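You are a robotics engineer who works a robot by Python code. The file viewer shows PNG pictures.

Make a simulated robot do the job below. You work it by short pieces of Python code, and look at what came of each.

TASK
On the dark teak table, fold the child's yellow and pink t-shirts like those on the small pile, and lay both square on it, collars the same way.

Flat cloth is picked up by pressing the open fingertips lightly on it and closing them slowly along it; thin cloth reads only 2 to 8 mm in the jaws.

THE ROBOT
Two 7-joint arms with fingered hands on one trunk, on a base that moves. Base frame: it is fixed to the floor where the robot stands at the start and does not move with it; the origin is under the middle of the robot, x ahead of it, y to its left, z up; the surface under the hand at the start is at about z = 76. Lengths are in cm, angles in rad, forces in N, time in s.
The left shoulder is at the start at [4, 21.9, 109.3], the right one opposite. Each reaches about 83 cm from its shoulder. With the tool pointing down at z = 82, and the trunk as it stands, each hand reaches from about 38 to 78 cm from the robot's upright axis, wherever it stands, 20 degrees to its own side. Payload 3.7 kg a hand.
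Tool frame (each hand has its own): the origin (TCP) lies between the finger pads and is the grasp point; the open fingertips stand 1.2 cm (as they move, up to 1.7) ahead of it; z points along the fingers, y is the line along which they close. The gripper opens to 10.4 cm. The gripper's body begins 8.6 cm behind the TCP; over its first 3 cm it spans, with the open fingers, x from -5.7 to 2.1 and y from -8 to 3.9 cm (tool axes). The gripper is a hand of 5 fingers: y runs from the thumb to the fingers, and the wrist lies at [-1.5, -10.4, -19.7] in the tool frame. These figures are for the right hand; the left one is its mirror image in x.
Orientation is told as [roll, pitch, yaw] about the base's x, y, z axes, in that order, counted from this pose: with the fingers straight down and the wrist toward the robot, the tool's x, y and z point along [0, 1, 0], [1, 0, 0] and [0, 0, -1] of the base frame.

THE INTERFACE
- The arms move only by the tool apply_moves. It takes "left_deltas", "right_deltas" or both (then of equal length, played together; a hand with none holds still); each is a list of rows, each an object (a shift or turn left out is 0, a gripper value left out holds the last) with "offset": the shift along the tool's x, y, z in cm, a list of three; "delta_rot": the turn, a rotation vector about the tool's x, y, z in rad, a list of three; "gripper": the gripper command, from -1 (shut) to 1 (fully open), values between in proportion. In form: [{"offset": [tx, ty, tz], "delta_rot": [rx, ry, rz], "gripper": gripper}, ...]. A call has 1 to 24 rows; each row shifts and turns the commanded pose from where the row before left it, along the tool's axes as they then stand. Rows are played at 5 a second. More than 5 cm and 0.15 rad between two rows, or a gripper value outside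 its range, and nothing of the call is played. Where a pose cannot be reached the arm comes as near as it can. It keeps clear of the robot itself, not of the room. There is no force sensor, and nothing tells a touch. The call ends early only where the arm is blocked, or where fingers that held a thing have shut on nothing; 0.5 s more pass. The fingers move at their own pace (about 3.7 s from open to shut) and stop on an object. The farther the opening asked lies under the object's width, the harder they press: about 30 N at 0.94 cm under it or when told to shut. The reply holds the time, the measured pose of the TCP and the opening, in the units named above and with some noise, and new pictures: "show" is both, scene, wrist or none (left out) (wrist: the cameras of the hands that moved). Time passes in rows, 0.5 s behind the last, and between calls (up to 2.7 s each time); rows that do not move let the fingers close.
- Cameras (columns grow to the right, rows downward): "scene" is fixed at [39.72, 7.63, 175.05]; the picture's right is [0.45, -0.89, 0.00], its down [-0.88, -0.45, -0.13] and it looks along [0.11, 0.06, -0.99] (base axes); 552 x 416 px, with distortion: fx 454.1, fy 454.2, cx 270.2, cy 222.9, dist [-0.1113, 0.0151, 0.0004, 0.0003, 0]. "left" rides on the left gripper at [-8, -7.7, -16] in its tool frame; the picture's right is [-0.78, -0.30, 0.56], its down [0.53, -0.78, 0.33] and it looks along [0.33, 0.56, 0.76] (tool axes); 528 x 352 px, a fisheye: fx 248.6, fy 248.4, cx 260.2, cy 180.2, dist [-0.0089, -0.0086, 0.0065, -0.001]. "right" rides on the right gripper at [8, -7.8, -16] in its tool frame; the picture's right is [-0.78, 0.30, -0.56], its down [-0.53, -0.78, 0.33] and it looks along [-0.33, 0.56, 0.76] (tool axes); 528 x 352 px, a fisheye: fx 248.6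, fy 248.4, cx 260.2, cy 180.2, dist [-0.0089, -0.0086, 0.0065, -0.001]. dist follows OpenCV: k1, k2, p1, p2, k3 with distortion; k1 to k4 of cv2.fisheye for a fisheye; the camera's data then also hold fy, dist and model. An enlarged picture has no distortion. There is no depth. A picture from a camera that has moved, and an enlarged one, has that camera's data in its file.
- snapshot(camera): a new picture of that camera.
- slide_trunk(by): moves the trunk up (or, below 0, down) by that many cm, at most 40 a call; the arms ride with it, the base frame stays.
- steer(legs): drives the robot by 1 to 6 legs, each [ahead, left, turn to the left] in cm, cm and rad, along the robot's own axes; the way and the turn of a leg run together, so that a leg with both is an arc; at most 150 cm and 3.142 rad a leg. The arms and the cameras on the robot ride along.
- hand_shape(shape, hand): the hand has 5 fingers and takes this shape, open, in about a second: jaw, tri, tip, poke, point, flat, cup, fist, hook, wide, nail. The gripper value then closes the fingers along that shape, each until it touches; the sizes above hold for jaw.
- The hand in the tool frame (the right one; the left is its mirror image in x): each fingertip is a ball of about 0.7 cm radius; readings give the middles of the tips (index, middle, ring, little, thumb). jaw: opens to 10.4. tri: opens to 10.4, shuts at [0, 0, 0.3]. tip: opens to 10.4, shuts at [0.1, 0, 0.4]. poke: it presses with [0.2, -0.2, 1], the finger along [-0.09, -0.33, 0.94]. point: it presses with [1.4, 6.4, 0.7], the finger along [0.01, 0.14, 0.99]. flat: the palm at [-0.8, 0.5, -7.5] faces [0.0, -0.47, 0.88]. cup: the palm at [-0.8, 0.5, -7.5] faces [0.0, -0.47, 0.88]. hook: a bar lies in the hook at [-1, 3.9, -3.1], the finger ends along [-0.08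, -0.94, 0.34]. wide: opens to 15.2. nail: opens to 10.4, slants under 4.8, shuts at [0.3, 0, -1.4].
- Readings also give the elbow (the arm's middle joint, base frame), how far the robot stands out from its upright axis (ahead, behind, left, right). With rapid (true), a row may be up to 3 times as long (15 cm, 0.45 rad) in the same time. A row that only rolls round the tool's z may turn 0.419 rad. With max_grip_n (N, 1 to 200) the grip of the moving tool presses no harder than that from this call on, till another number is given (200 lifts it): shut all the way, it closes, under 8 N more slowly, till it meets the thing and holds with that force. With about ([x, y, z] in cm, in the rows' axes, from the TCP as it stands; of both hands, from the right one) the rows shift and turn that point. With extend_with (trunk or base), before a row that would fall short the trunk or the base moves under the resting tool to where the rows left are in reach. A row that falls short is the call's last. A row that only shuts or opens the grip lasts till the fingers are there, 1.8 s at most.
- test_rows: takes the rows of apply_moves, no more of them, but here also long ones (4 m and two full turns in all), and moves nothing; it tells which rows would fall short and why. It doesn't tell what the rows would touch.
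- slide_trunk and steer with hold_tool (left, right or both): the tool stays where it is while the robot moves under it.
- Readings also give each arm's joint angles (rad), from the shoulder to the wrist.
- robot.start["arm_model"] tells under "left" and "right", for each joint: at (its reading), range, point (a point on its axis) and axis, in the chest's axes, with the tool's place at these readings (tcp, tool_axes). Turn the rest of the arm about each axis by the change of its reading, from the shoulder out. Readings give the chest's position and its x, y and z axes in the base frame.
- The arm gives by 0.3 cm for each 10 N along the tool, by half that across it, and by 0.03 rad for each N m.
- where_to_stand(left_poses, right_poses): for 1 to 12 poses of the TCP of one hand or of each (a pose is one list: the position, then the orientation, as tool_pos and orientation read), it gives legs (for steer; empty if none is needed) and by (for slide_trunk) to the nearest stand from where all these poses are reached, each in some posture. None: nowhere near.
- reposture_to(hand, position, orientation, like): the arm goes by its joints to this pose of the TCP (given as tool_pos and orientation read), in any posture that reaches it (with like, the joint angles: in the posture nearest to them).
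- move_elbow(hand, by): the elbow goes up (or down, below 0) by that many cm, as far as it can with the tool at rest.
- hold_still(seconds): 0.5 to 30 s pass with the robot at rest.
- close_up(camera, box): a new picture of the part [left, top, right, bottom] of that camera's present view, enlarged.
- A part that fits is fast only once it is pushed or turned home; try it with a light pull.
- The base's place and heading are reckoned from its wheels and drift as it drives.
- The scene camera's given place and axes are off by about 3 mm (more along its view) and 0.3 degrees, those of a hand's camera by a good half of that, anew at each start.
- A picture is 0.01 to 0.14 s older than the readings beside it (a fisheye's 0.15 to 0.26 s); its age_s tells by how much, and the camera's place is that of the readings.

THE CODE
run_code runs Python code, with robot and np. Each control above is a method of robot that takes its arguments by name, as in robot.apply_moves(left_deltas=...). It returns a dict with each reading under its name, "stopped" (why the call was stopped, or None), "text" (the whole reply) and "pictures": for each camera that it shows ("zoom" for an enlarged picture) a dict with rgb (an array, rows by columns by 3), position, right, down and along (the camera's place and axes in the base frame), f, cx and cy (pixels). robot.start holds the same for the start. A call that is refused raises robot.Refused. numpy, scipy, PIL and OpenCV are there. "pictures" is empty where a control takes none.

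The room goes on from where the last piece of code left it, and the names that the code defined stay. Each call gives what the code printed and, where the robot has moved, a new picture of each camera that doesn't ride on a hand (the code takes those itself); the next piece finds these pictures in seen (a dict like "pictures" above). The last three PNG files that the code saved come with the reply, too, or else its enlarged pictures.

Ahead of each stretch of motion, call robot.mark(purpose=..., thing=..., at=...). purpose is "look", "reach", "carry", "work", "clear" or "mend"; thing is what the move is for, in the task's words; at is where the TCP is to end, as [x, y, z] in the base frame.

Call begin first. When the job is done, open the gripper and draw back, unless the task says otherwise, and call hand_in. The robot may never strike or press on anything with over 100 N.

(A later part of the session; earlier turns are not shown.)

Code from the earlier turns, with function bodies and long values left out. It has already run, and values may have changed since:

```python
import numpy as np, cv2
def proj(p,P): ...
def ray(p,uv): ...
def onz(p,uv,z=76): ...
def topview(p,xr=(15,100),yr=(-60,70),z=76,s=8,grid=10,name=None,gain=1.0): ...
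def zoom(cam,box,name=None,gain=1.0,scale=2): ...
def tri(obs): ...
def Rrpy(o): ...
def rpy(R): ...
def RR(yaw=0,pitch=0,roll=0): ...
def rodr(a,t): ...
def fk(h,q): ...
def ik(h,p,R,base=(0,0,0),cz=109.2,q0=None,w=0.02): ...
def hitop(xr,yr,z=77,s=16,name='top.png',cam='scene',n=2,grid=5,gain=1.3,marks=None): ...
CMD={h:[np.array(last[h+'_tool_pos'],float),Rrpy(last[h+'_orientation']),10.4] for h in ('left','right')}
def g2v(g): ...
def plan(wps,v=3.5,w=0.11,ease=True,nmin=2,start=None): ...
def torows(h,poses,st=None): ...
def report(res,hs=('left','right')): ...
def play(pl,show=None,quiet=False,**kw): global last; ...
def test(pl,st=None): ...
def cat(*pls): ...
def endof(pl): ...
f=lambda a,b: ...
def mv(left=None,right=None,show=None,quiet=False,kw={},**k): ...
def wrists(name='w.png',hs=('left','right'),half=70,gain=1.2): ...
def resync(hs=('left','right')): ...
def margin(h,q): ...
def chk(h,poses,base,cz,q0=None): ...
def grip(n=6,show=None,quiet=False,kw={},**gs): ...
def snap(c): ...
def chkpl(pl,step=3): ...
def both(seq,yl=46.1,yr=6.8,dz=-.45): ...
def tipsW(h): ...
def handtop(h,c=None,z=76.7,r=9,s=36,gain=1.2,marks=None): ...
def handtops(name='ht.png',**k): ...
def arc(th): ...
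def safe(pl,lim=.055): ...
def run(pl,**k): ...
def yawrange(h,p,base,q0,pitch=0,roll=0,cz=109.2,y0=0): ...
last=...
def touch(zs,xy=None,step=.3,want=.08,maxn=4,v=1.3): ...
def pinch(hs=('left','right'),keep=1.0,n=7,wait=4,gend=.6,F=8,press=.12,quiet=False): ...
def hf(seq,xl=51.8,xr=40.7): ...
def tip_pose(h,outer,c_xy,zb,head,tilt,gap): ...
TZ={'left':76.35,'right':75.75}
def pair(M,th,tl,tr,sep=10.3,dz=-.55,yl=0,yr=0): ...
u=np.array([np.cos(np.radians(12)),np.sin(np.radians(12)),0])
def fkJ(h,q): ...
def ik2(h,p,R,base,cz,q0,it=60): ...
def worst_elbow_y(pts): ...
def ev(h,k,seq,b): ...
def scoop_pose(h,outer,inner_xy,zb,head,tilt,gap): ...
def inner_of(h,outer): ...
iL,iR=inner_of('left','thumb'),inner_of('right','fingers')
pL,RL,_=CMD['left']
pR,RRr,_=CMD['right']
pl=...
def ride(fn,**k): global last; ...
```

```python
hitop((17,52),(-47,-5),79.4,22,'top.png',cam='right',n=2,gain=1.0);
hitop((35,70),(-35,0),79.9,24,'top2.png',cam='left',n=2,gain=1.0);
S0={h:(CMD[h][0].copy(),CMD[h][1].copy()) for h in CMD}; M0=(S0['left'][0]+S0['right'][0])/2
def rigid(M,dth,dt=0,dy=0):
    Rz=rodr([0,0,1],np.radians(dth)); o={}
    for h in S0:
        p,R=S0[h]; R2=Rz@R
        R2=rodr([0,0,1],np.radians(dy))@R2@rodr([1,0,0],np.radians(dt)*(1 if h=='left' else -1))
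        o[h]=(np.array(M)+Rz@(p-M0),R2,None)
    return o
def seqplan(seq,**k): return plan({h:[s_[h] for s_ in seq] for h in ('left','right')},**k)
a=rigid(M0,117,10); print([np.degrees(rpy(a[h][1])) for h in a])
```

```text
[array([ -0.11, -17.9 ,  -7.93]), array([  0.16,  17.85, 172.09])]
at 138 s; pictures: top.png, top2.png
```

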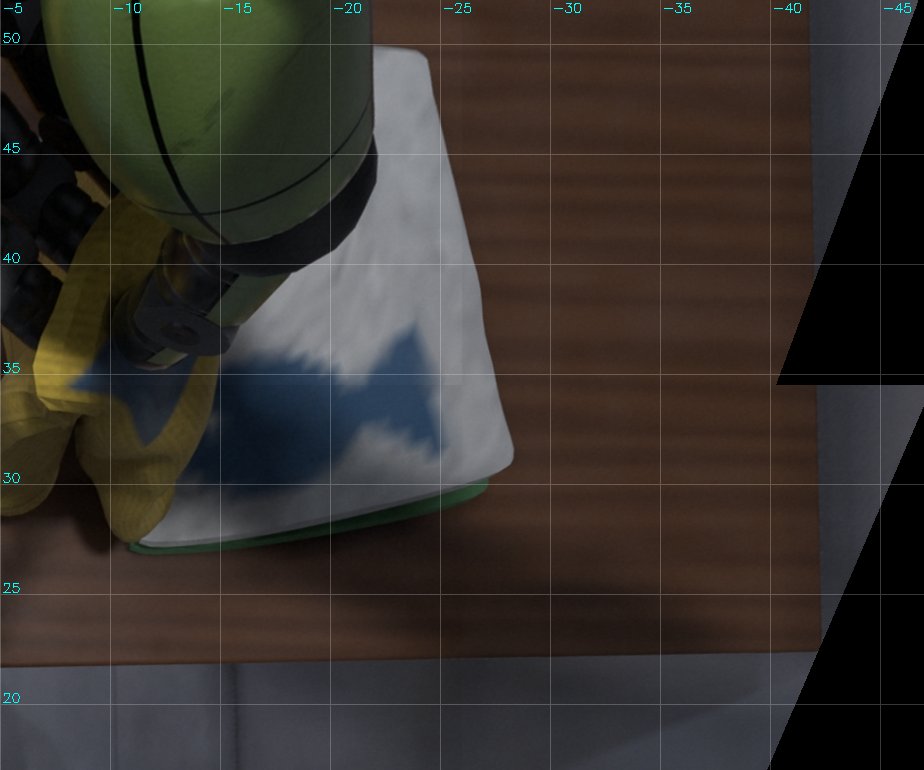

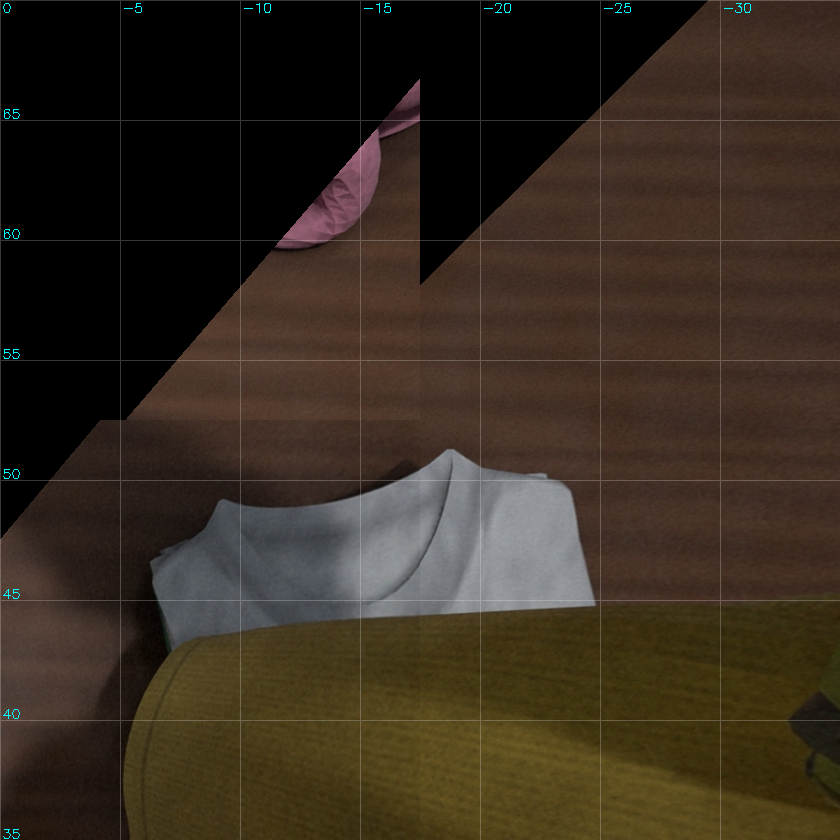

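```python
MF=np.array([31.7,-18.7,0]); Z=np.array([0,0,1.])
s1=[rigid((39,-6.5,102.2),35),rigid((46,-9.5,101.5),80),rigid(MF+21.5*u+99.8*Z,117,-2)]
s2=[rigid(MF+18.7*u+97.3*Z,117,-2),rigid(MF+10*u+89.3*Z,117,2,-2),rigid(MF+3*u+83.2*Z,117,6,-4),rigid(MF+81.0*Z,117,8,-5)]
p1=seqplan(s1,v=3,w=.1); p2=seqplan(s2,v=2,start=endof(p1))
print(safe(p1)); print(safe(cat(p1,p2)))
b=last['robot x, y, heading']; base=(b[0],b[1],np.degrees(b[2])); q=np.array(last['right_joint angles'])
for p,R,_ in cat(p1,p2)['right'][::4]:
    q,e,pts=ik('right',p,R,base,121.1,q0=q); print(p,pts[3],round(worst_elbow_y(pts),1),q)
```

```text
left margin 0.48 j2 row 23 emax 0.00 elbow zmin 105 end elbow [ 27.47  22.95 105.09]
  right margin 0.05 j7 row 22 emax 1.82 elbow zmin 119 end elbow [ 20.99 -16.74 121.46]
  24 rows: ['right hand would fall short: row 22, 23, 24 (row 22: the arm is stretched; short by 0.7 cm and 0.035 rad; no clear posture reaches the last pose from here; it does with the base 10.0 cm ahead and 0.0 to the left; it does with the tool turned by [-0.07, -0.524, 0.0] rad about the base axes; with extend_with the robot looks for a place from which the rows are in reach)']
False
  left margin 0.34 j2 row 40 emax 0.00 elbow zmin 96 end elbow [17.71 20.86 95.68]
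  right margin 0.05 j7 row 22 emax 1.82 elbow zmin 112 end elbow [ 10.63 -34.75 112.05]
  41 rows: ['right hand would fall short: row 13, 14, 15 (row 13: the arm is stretched; short by 0.7 cm and 0.035 rad; another posture of the arm reaches the last pose; with extend_with the robot looks for a place from which the rows are in reach)']
False
[ 30.42  -4.18 101.99] [ 16.43 -29.53 119.05] -29.9 [ 1.49  0.35 -1.37  1.71  1.51 -1.6   0.09]
[ 32.31  -6.44 101.99] [ 16.3  -29.72 118.92] -30.1 [ 1.48  0.36 -1.36  1.62  1.56 -1.61 -0.35]
[ 35.26  -9.02 101.95] [ 16.53 -29.37 119.  ] -29.8 [ 1.49  0.34 -1.35  1.49  1.6  -1.65 -0.83]
[ 39.67 -11.84 101.64] [ 17.4  -27.89 119.43] -28.2 [ 1.5   0.29 -1.36  1.26  1.61 -1.71 -1.36]
[ 44.7  -14.75 101.15] [ 18.81 -25.   120.29] -25.2 [ 1.53  0.19 -1.39  0.94  1.58 -1.75 -1.95]
[ 50.25 -17.72 100.23] [ 20.94 -17.07 121.57] -17.1 [ 1.58 -0.07 -1.46  0.3   1.52 -1.73 -2.7 ]
[ 53.05 -19.48  99.13] [ 20.97 -16.9  121.22] -16.9 [ 1.57 -0.07 -1.56  0.24  1.57 -1.64 -2.95]
[ 47.91 -20.57  94.36] [ 19.08 -24.08 118.69] -24.1 [ 1.49  0.16 -1.57  0.67  1.59 -1.64 -2.75]
[ 42.55 -21.71  89.32] [ 16.06 -29.5  116.09] -29.5 [ 1.41  0.35 -1.59  1.    1.58 -1.59 -2.58]
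[ 37.11 -22.87  84.37] [ 13.12 -32.75 113.75] -32.8 [ 1.32  0.49 -1.62  1.19  1.57 -1.53 -2.49]
[ 32.52 -23.85  80.78] [ 10.68 -34.76 112.18] -34.8 [ 1.25  0.58 -1.65  1.3   1.56 -1.49 -2.45]
at 138 s; pictures: scene
```

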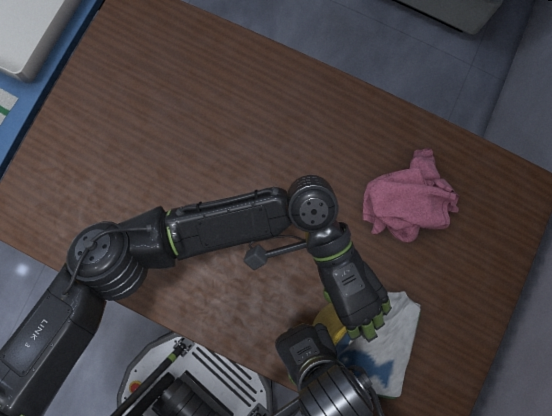

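```python
def rigid(M,dth,tl=0,tr=0,yl=0,yr=0):
    Rz=rodr([0,0,1],np.radians(dth)); o={}
    for h in S0:
        p,R=S0[h]; dt,dy=(tl,yl) if h=='left' else (tr,yr)
        R2=rodr([0,0,1],np.radians(dy))@Rz@R@rodr([1,0,0],np.radians(dt)*(1 if h=='left' else -1))
        o[h]=(np.array(M)+Rz@(p-M0),R2,None)
    return o
s1=[rigid((39,-6.5,102.2),35,0,-4),rigid((45.5,-9.5,101.5),80,0,-10,0,-3),rigid(MF+21*u+99.5*Z,117,-3,-17,-5,-8)]
s2=[rigid(MF+18.5*u+97.2*Z,117,-3,-15,-5,-8),rigid(MF+10*u+89.3*Z,117,1,-6,-5,-5),rigid(MF+3*u+83.2*Z,117,5,2,-5,-3),rigid(MF+81.0*Z,117,7,5,-5,-3)]
p1=seqplan(s1,v=3,w=.11); p2=seqplan(s2,v=2,start=endof(p1))
print(safe(p1)); print(safe(cat(p1,p2)))
```

```text
left margin 0.52 j2 row 20 emax 0.00 elbow zmin 104 end elbow [ 27.26  24.44 104.23]
  right margin 0.33 j6 row 10 emax 0.00 elbow zmin 119 end elbow [ 19.05 -24.37 120.14]
  21 rows: ['every row is in reach']
True
  left margin 0.34 j2 row 37 emax 0.00 elbow zmin 95 end elbow [16.94 20.96 95.16]
  right margin 0.33 j6 row 10 emax 0.00 elbow zmin 112 end elbow [  9.74 -35.4  111.63]
  38 rows: ['every row is in reach']
True
at 138 s; pictures: scene
```

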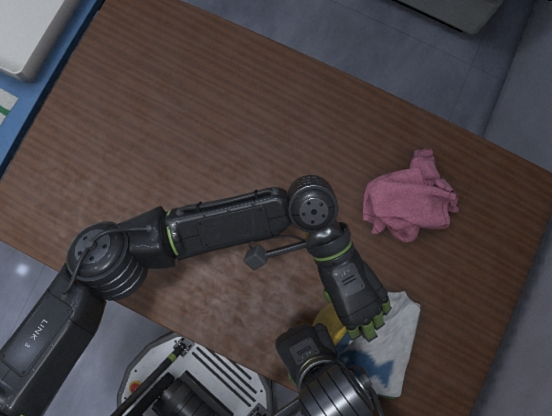

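```python
play(p1); print(last['right_elbow'],last['left_elbow'],last['stands out'])
wrists(half=90,gain=1.4)
hitop((22,62),(-37,3),79.5,22,'top2.png',n=2);
```

```text
left pos [51.4  -9.14 99.7 ] err [-0.03  0.05 -0.02] rpy [ -0.3 -30.9 -12.6] aerr 0.004 gap 0.82 q [ 1.04  0.14 -1.2   1.54 -0.1  -1.39  1.24]
right pos [ 53.06 -19.44  99.27] err [ 0.    0.04 -0.01] rpy [  0.1  44.9 164.1] aerr 0.002 gap 1.65 q [ 1.52  0.21 -1.46  0.87  1.38 -1.5  -2.47]
t 142.6 stopped None chest [-7.8, 9.52, 121.09] base [-8.6, 9.52, -0.264]
[19.0, -25.33, 119.8] [28.7, 25.19, 105.71] [68.0, 31.0, 31.0, 34.0]
at 147 s; pictures: scene, w.png, top2.png
```

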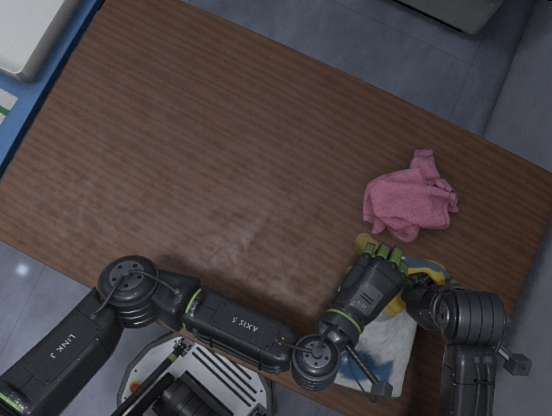

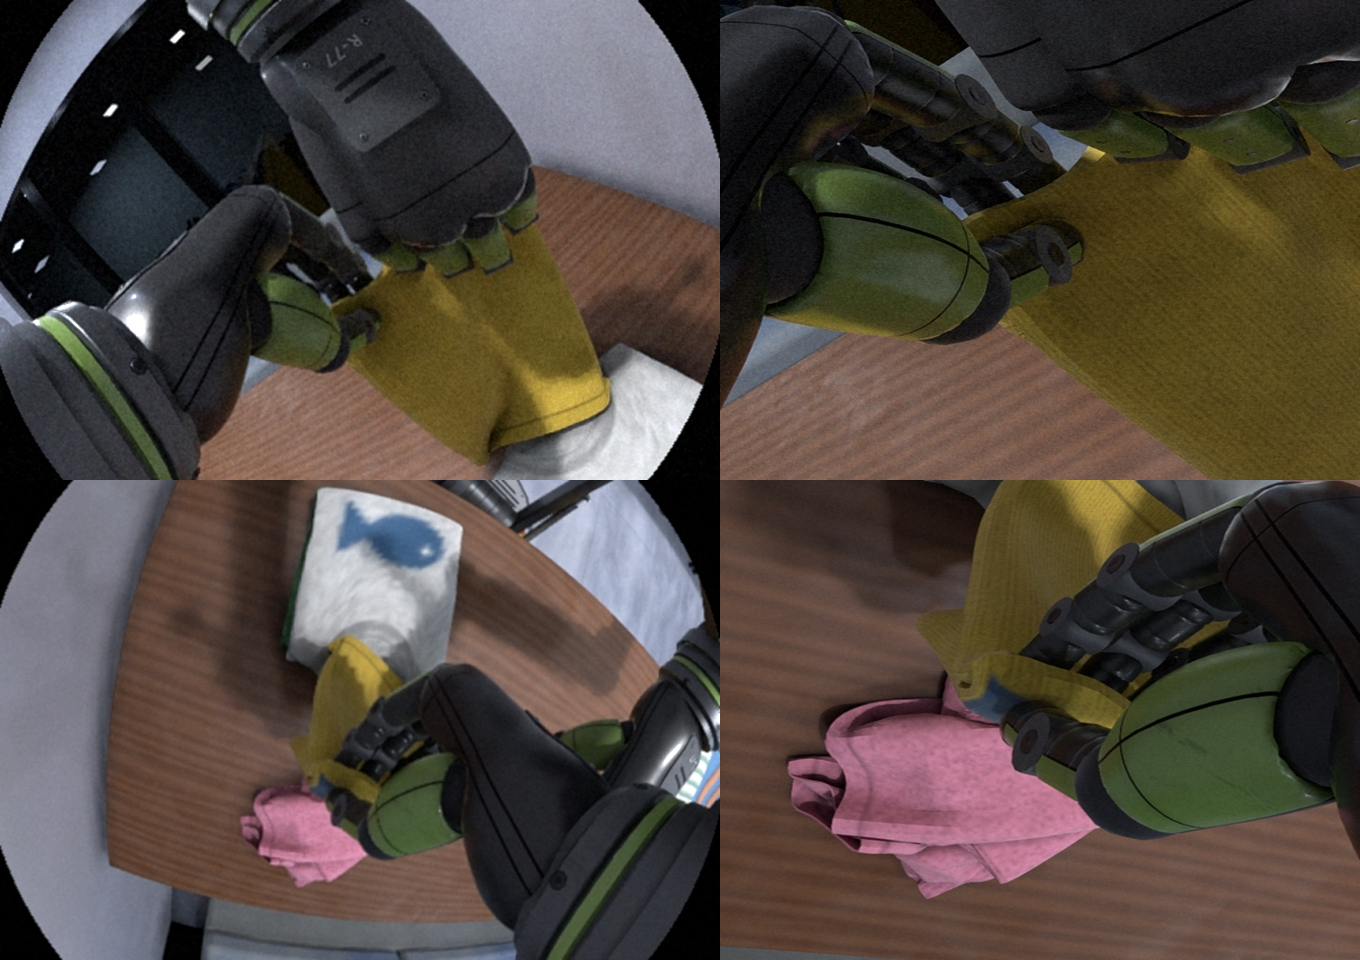

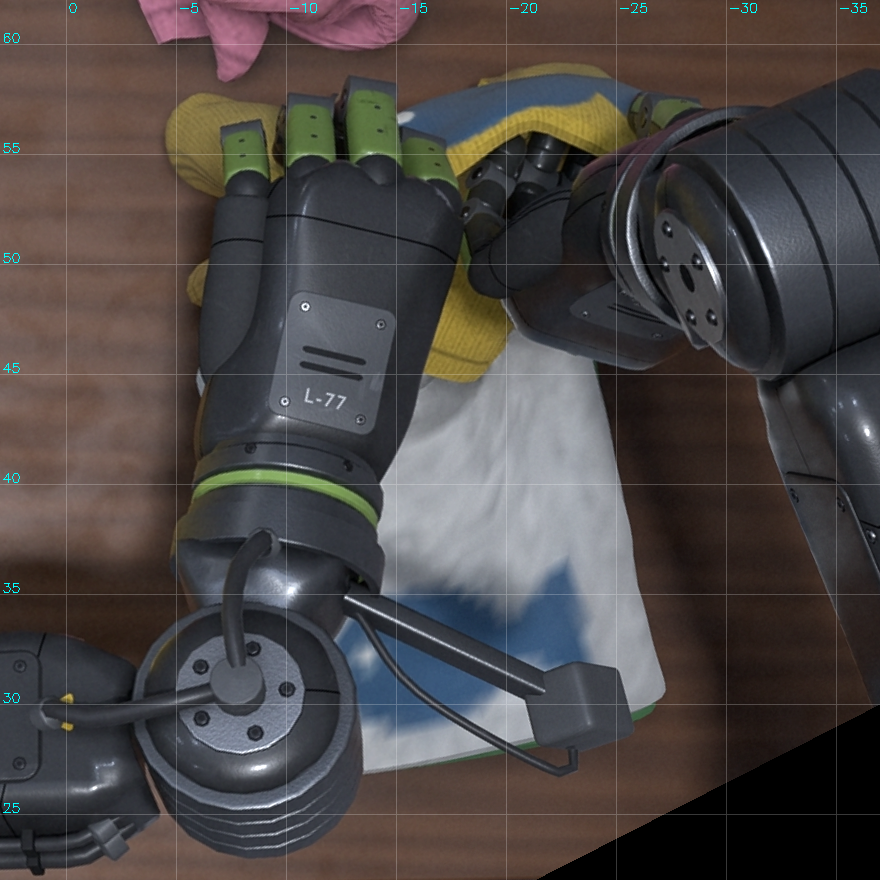

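```python
zl=zoom('left',[330,230,480,350],'z1.png',1.4,2)
zr=zoom('right',[190,70,330,190],'z2.png',1.4,2)
L,R,S=snap('left'),snap('right'),snap('scene')
print(L['position'],R['position'])
hitop((22,62),(-37,3),79.5,22,'top2.png',cam='right',n=2,gain=1.1);
```

```text
[ 35.19 -13.6  109.49] [ 45.19 -25.36 116.13]
at 151 s; pictures: z1.png, z2.png, top2.png
```

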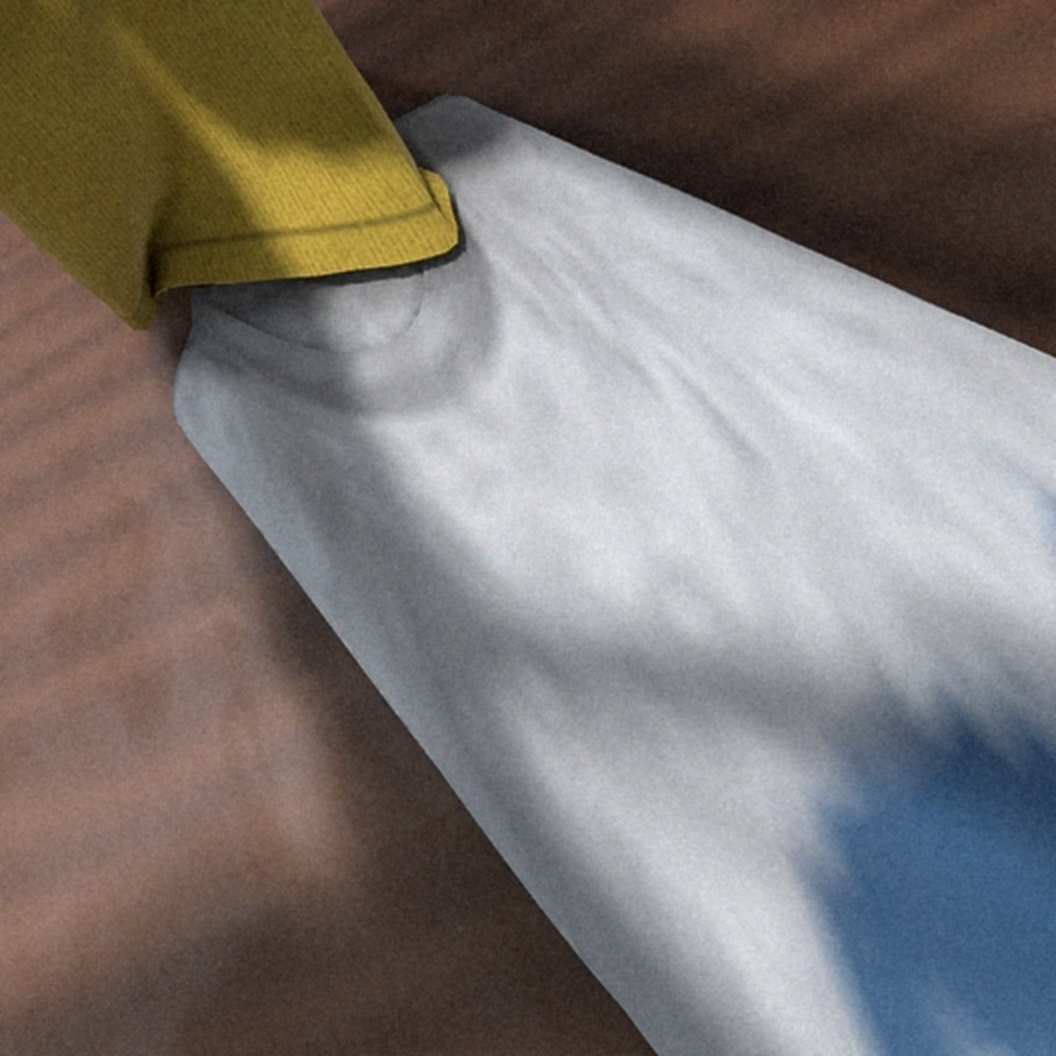

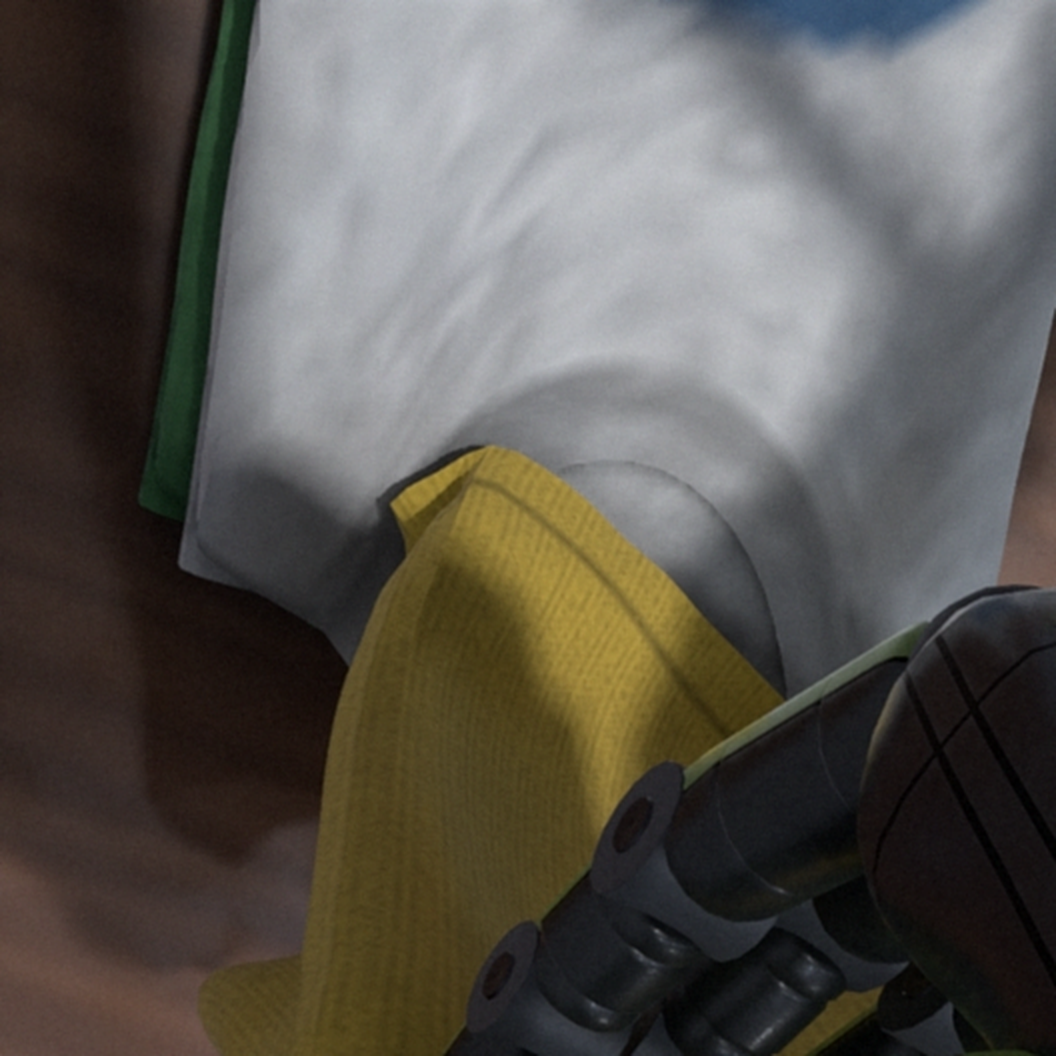

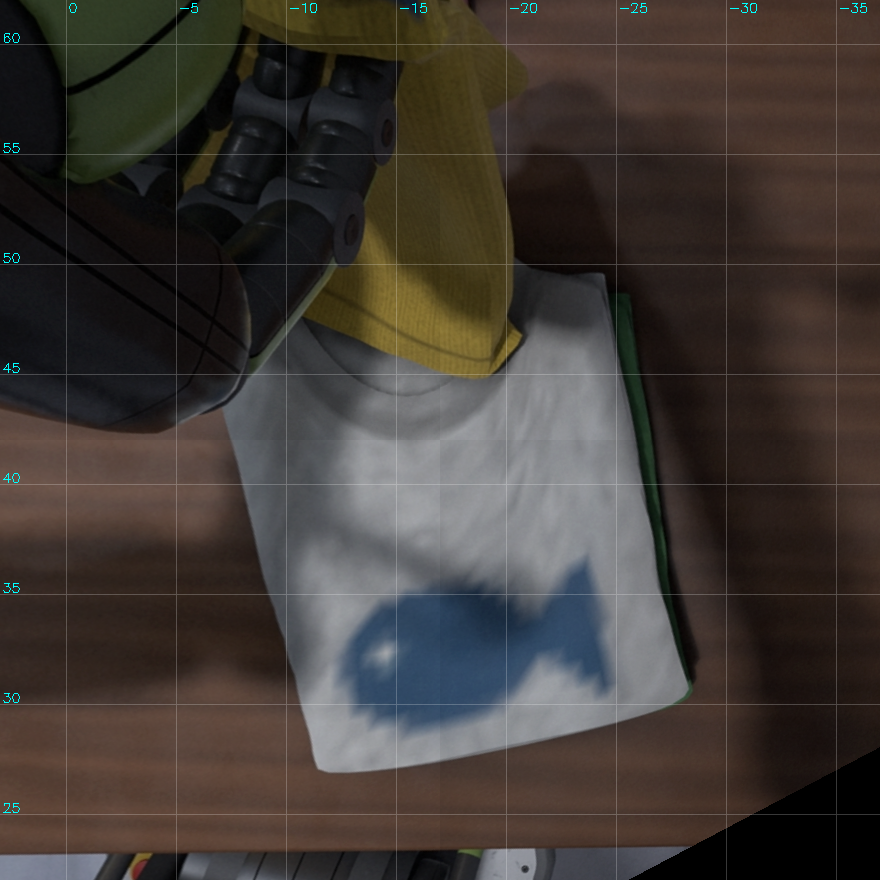

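```python
print('hem corner',tri([(zl,f(460,243)),(zr,f(490,446))]))
print('hem corner2',tri([(zl,f(440,172)),(zr,f(390,503))]))
print('pile corner',tri([(zl,f(458,97)),(zr,f(200,552))]))
print('neck',tri([(zl,f(392,340)),(zr,f(625,461))]))
print('hem left', [onz(zl,f(143,330),z) for z in (78,80,82)])
```

```text
hem corner (array([ 45.21, -19.04,  80.79]), [0.46, 0.46])
hem corner2 (array([ 47.02, -20.56,  81.06]), [0.5, 0.5])
pile corner (array([ 49.4 , -23.79,  79.74]), [0.44, 0.44])
neck (array([ 44.58, -15.37,  78.35]), [0.81, 0.81])
hem left [array([[49.54, -6.34, 78.  ]]), array([[48.63, -6.8 , 80.  ]]), array([[47.71, -7.26, 82.  ]])]
at 151 s; pictures: none, as the robot has not moved
```

```python
robot.mark(purpose='mend',thing='yellow t-shirt',at=[53,-9,102.7])
p1=seqplan([rigid(MF+22.3*u+102.8*Z,117,-3,-21,-5,-8),rigid(MF+23.3*u+102.3*Z,117,-3,-23,-5,-8)],v=1.2)
run(p1)
L,R=snap('left'),snap('right')
zl=zoom('left',[330,230,480,350],'z1.png',1.4,1.6)
zr=zoom('right',[190,70,330,190],'z2.png',1.4,1.6)
```

```text
left margin 0.55 j2 row 1 emax 0.00 elbow zmin 106 end elbow [ 29.28  25.01 107.62]
  right margin 0.50 j6 row 1 emax 0.00 elbow zmin 120 end elbow [ 19.35 -23.65 120.93]
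  5 rows: ['every row is in reach']
left pos [ 53.74  -8.6  102.54] err [0.06 0.11 0.02] rpy [ -0.3 -31.  -12.6] aerr 0.005 gap 0.78 q [ 1.11  0.16 -1.17  1.5  -0.03 -1.36  1.2 ]
right pos [ 55.4  -18.89 102.17] err [0.09 0.11 0.09] rpy [  0.3  51.  164.5] aerr 0.005 gap 1.65 q [ 1.57  0.19 -1.49  0.87  1.36 -1.44 -2.45]
t 152.8 stopped None chest [-7.78, 9.54, 121.14] base [-8.6, 9.52, -0.264]
at 155 s; pictures: scene, z1.png, z2.png
```

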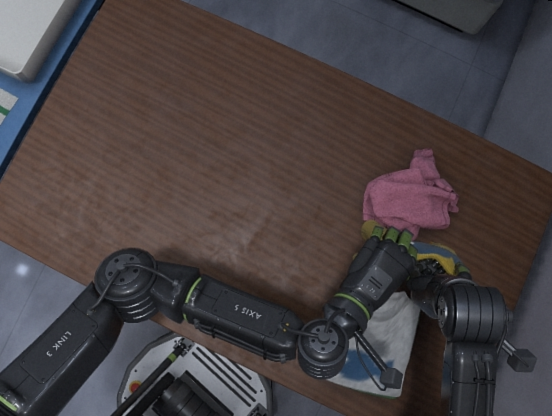

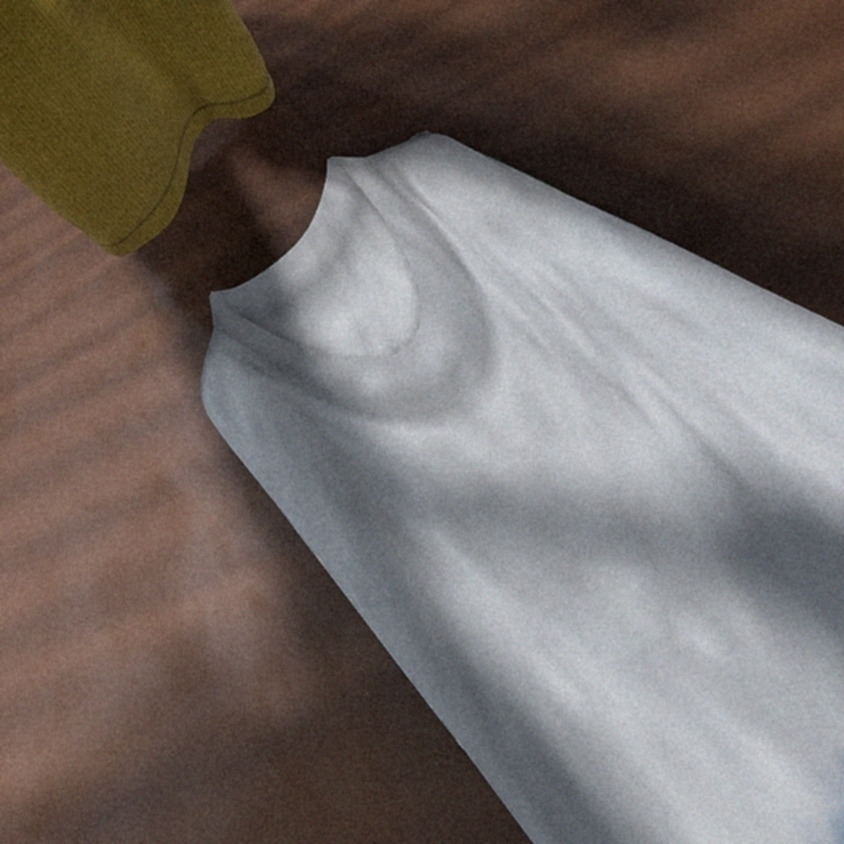

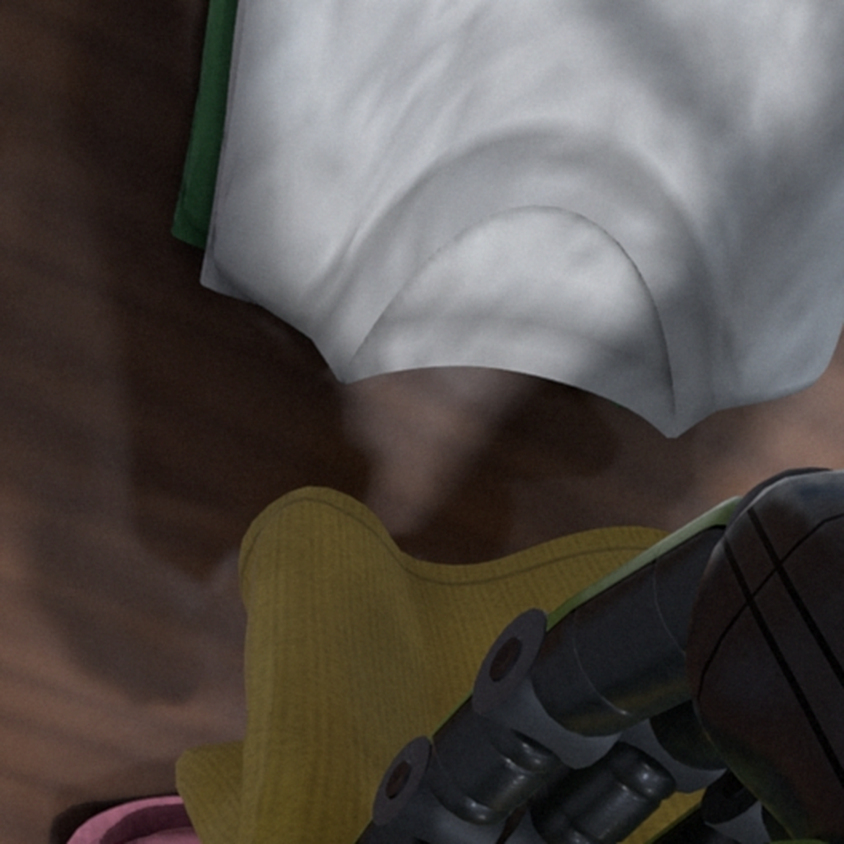

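```python
robot.mark(purpose='carry',thing='yellow t-shirt',at=[30,-14,81.6])
MF=np.array([31.6,-19.1,0])
s2=[rigid(MF+22.6*u+99.6*Z,117,-3,-21,-5,-8),rigid(MF+19*u+98.3*Z,117,-3,-17,-5,-8),rigid(MF+15.3*u+96.3*Z,117,-2,-13,-5,-7),rigid(MF+8.2*u+89.8*Z,117,1,-6,-5,-5)]
run(seqplan(s2,v=1.7)); print(last['right_elbow'],last['left_elbow'])
wrists(half=90,gain=1.4)
hitop((22,62),(-37,3),80.5,22,'top2.png',n=2);
```

```text
left margin 0.44 j2 row 13 emax 0.00 elbow zmin 100 end elbow [ 23.73  22.46 100.27]
  right margin 0.49 j6 row 8 emax 0.00 elbow zmin 115 end elbow [ 12.63 -33.82 115.34]
  14 rows: ['every row is in reach']
left pos [ 38.83 -12.19  89.97] err [ 0.02  0.06 -0.05] rpy [ -0.3 -26.9 -12.5] aerr 0.007 gap 0.78 q [ 0.83  0.03 -1.39  1.61 -0.28 -1.57  1.42]
right pos [ 40.48 -22.51  89.5 ] err [ 0.04  0.03 -0.08] rpy [  0.2  34.1 167.3] aerr 0.005 gap 1.37 q [ 1.36  0.55 -1.53  1.37  1.44 -1.5  -2.36]
t 158.0 stopped None chest [-7.95, 9.43, 121.2] base [-8.6, 9.52, -0.264]
[12.59, -34.09, 115.39] [24.0, 22.6, 100.19]
at 158 s; pictures: scene, w.png, top2.png
```

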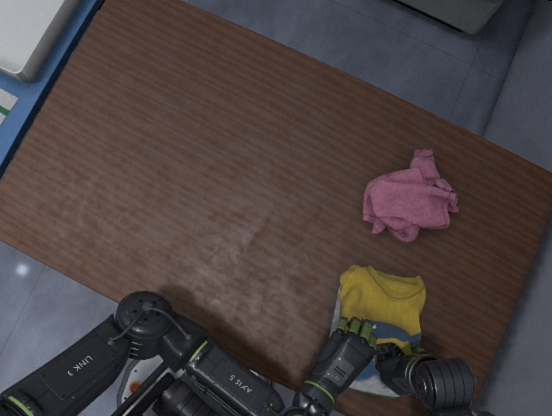

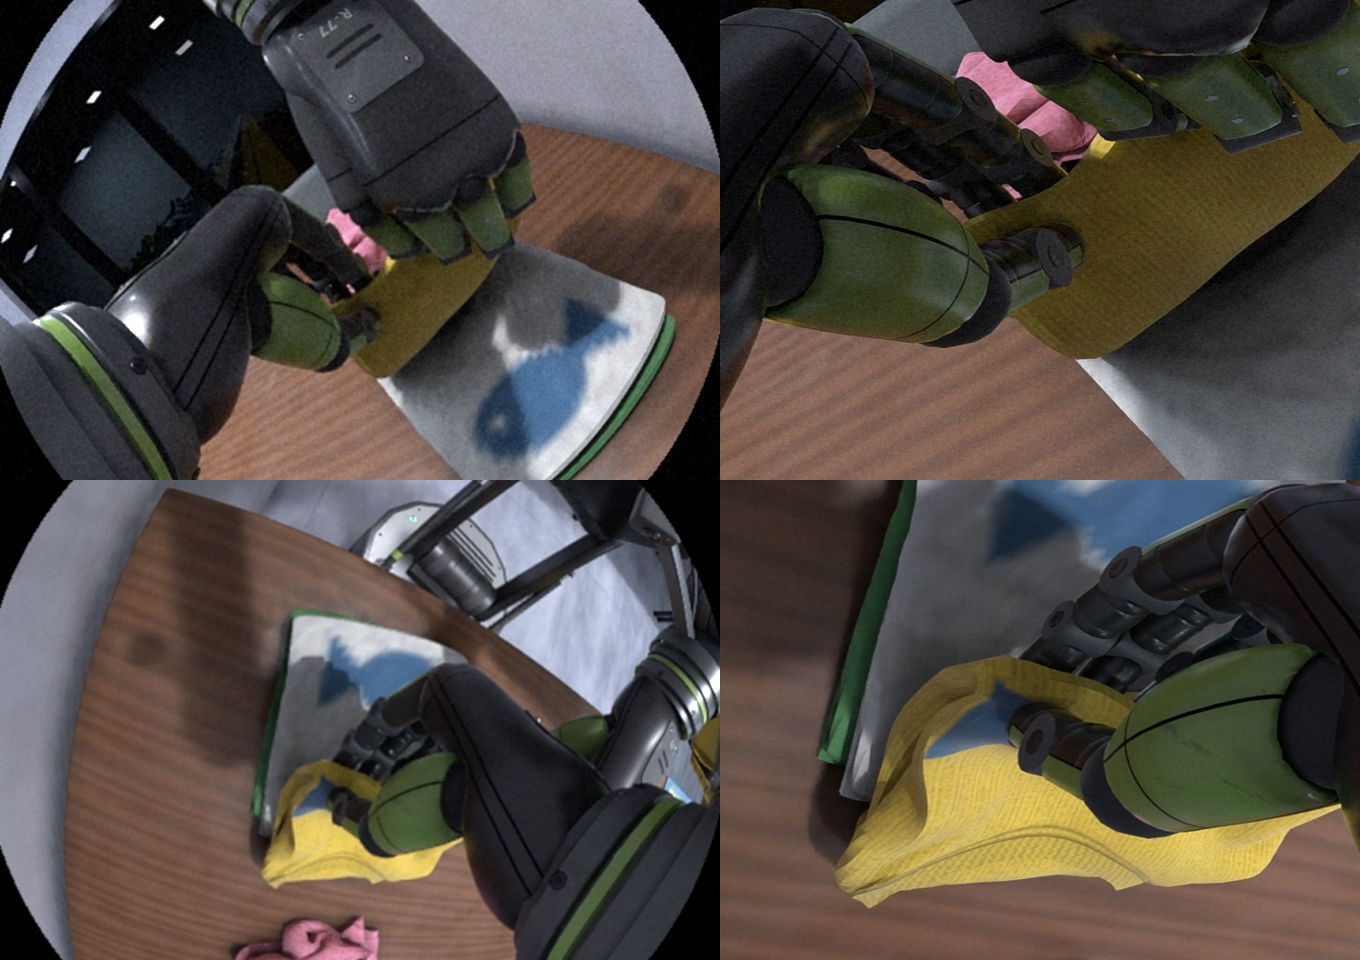

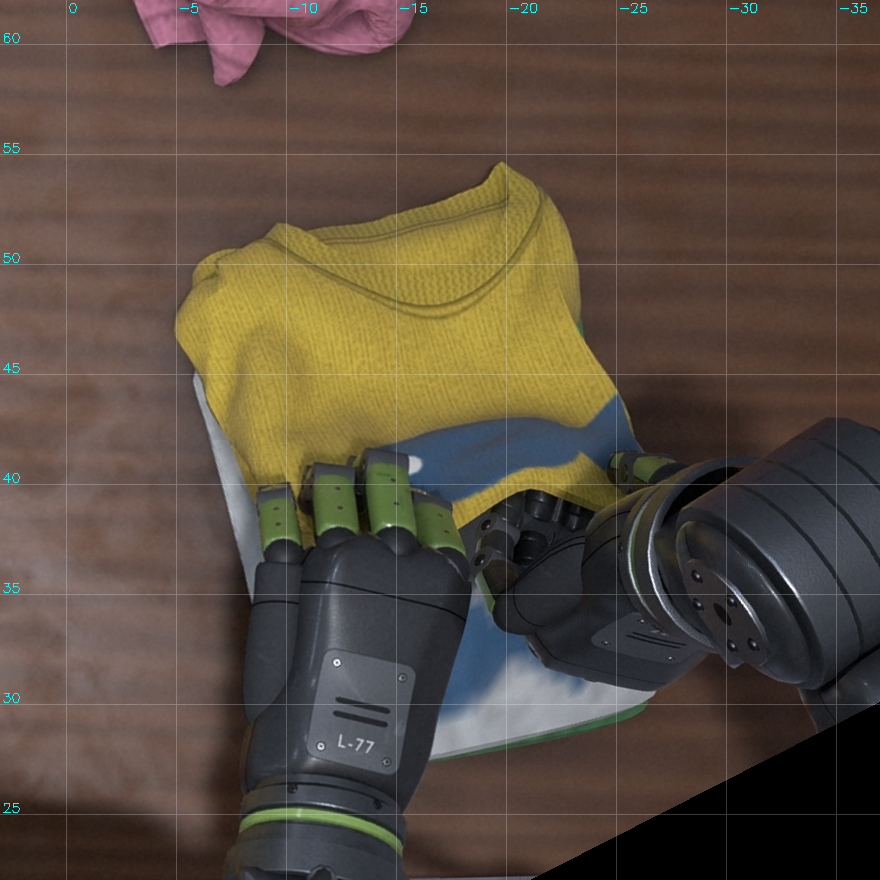

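```python
s2=[rigid(MF+3*u+85.8*Z,117,4,0,-5,-3),rigid(MF+.2*u+83*Z,117,6,4,-5,-3)]
run(seqplan(s2,v=1.5)); print(last['right_elbow'],last['left_elbow'])
wrists(half=90,gain=1.4)
hitop((22,62),(-37,3),80.5,22,'top2.png',n=2);
```

```text
left margin 0.34 j2 row 8 emax 0.00 elbow zmin 97 end elbow [19.55 20.34 97.24]
  right margin 0.50 j6 row 3 emax 0.00 elbow zmin 113 end elbow [  9.31 -36.11 112.53]
  9 rows: ['every row is in reach']
left pos [ 31.03 -13.9   83.23] err [0.05 0.01 0.01] rpy [ -0.1 -22.3 -12.8] aerr 0.007 gap 0.78 q [ 0.73 -0.07 -1.54  1.53 -0.3  -1.62  1.55]
right pos [ 32.63 -24.15  82.72] err [ 0.02  0.05 -0.06] rpy [  0.   24.  169.1] aerr 0.004 gap 0.87 q [ 1.23  0.66 -1.57  1.46  1.48 -1.5  -2.41]
t 160.4 stopped None chest [-7.98, 9.43, 121.13] base [-8.6, 9.52, -0.264]
[9.2, -36.29, 112.5] [20.7, 20.31, 97.9]
at 164 s; pictures: scene, w.png, top2.png
```

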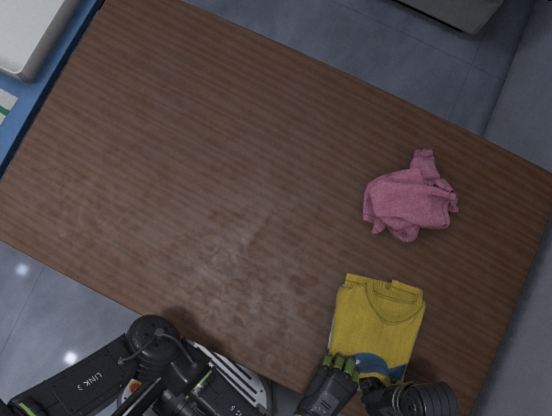

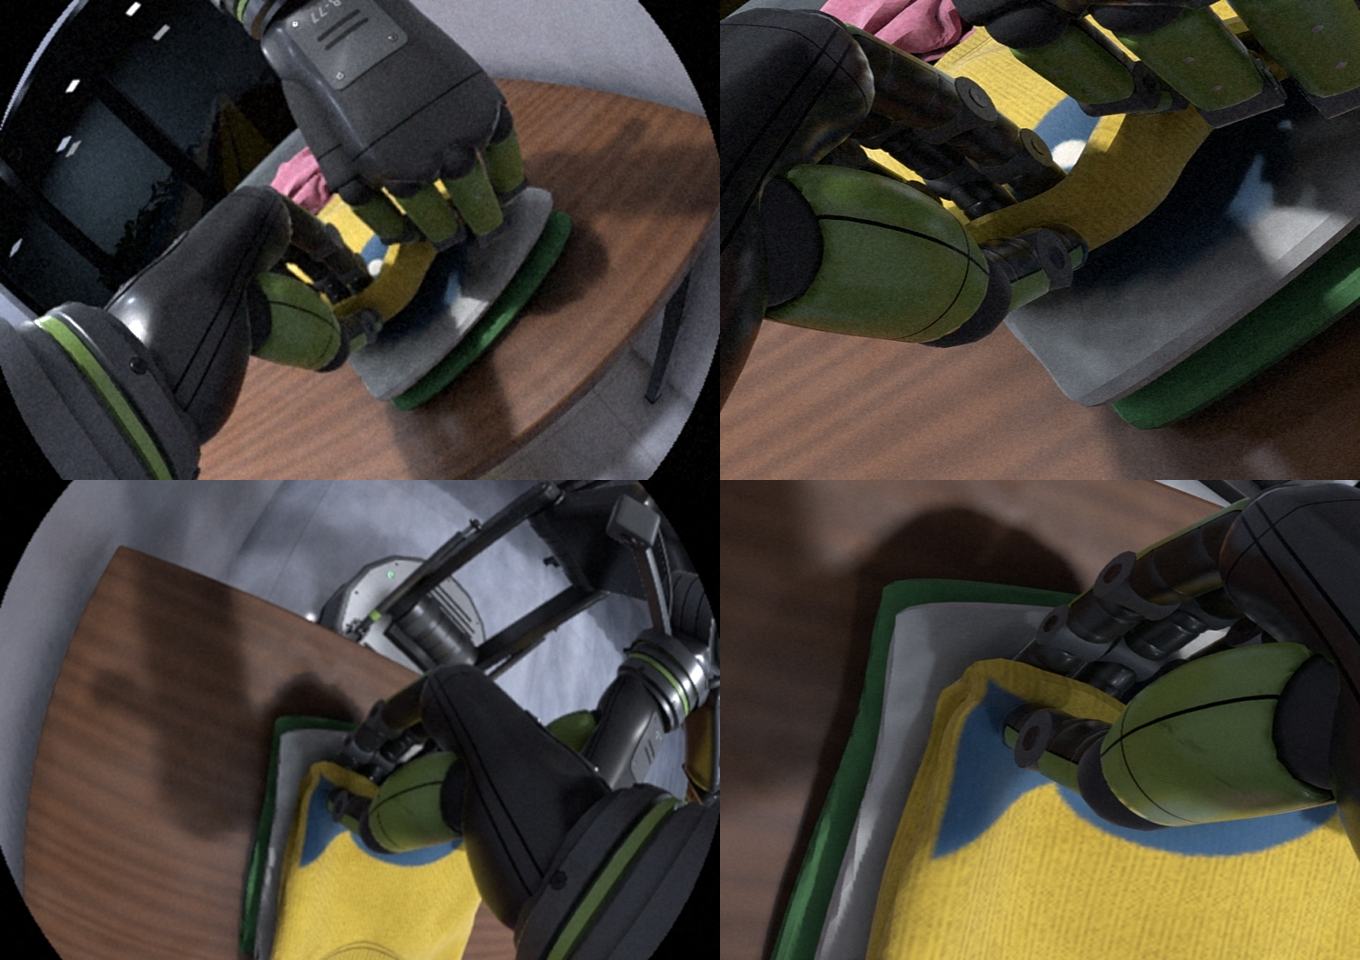

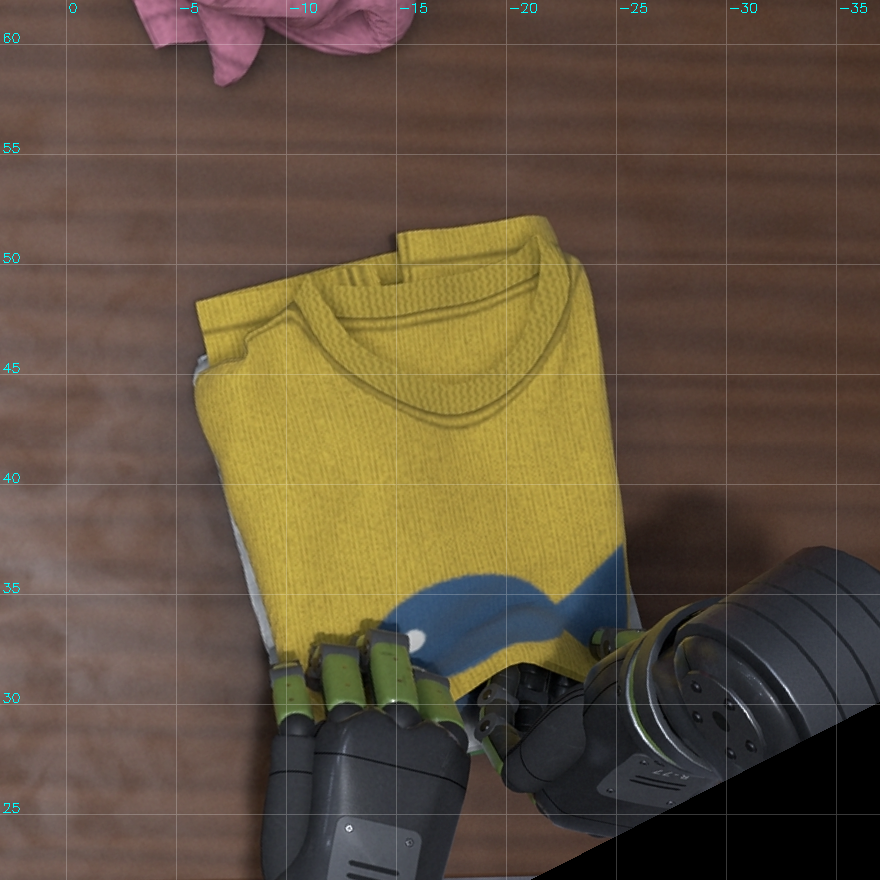

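```python
p0=seqplan([rigid(MF-.7*u+82.1*Z,117,7,5,-5,-3)],v=.8,nmin=3); play(p0,quiet=True)
robot.mark(purpose='clear',thing='yellow t-shirt',at=[29,-11,90])
CMD['left'][2]=.8; CMD['right'][2]=.8
iL,iR=inner_of('left','thumb'),inner_of('right','fingers')
hl=np.degrees(rpy(CMD['left'][1]))[2]; hr=np.degrees(rpy(CMD['right'][1]))[2]; print(hl,hr,CMD['left'][0],CMD['right'][0])
p1={'left':[],'right':[]}
for k in np.linspace(0,1,7)[1:]:
    g=.8+4.0*k
    p1['left'].append(scoop_pose('left','thumb',iL,81.0,hl,21-1*k,g))
    p1['right'].append(scoop_pose('right','fingers',iR,80.4,hr,23-3*k,g))
for h in p1: p1[h].append(p1[h][-1])
print(p1['left'][0][0],p1['left'][-1][0],p1['right'][0][0],p1['right'][-1][0])
run(p1)
wrists(half=80,gain=1.6)
```

```text
-12.919748392953633 169.10228370053835 [ 30.1  -14.1   82.32] [ 31.73 -24.39  81.88]
[ 29.8  -14.03  82.45] [ 28.27 -13.68  83.  ] [ 31.43 -24.33  82.05] [ 29.88 -24.04  82.57]
  left margin 0.33 j2 row 5 emax 0.00 elbow zmin 97 end elbow [19.57 19.95 97.33]
  right margin 0.46 j6 row 5 emax 0.00 elbow zmin 112 end elbow [  8.32 -36.82 112.17]
  7 rows: ['every row is in reach']
left pos [ 28.28 -13.65  82.94] err [ 0.01  0.03 -0.06] rpy [  0.1 -19.9 -12.7] aerr 0.004 gap 4.62 q [ 0.7  -0.08 -1.54  1.57 -0.3  -1.68  1.54]
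right pos [ 29.95 -23.93  82.61] err [0.07 0.11 0.04] rpy [  0.   20.2 169. ] aerr 0.004 gap 4.48 q [ 1.23  0.69 -1.59  1.51  1.52 -1.53 -2.39]
t 171.5 stopped None chest [-8.01, 9.42, 121.17] base [-8.6, 9.52, -0.264]
at 172 s; pictures: scene, w.png
```

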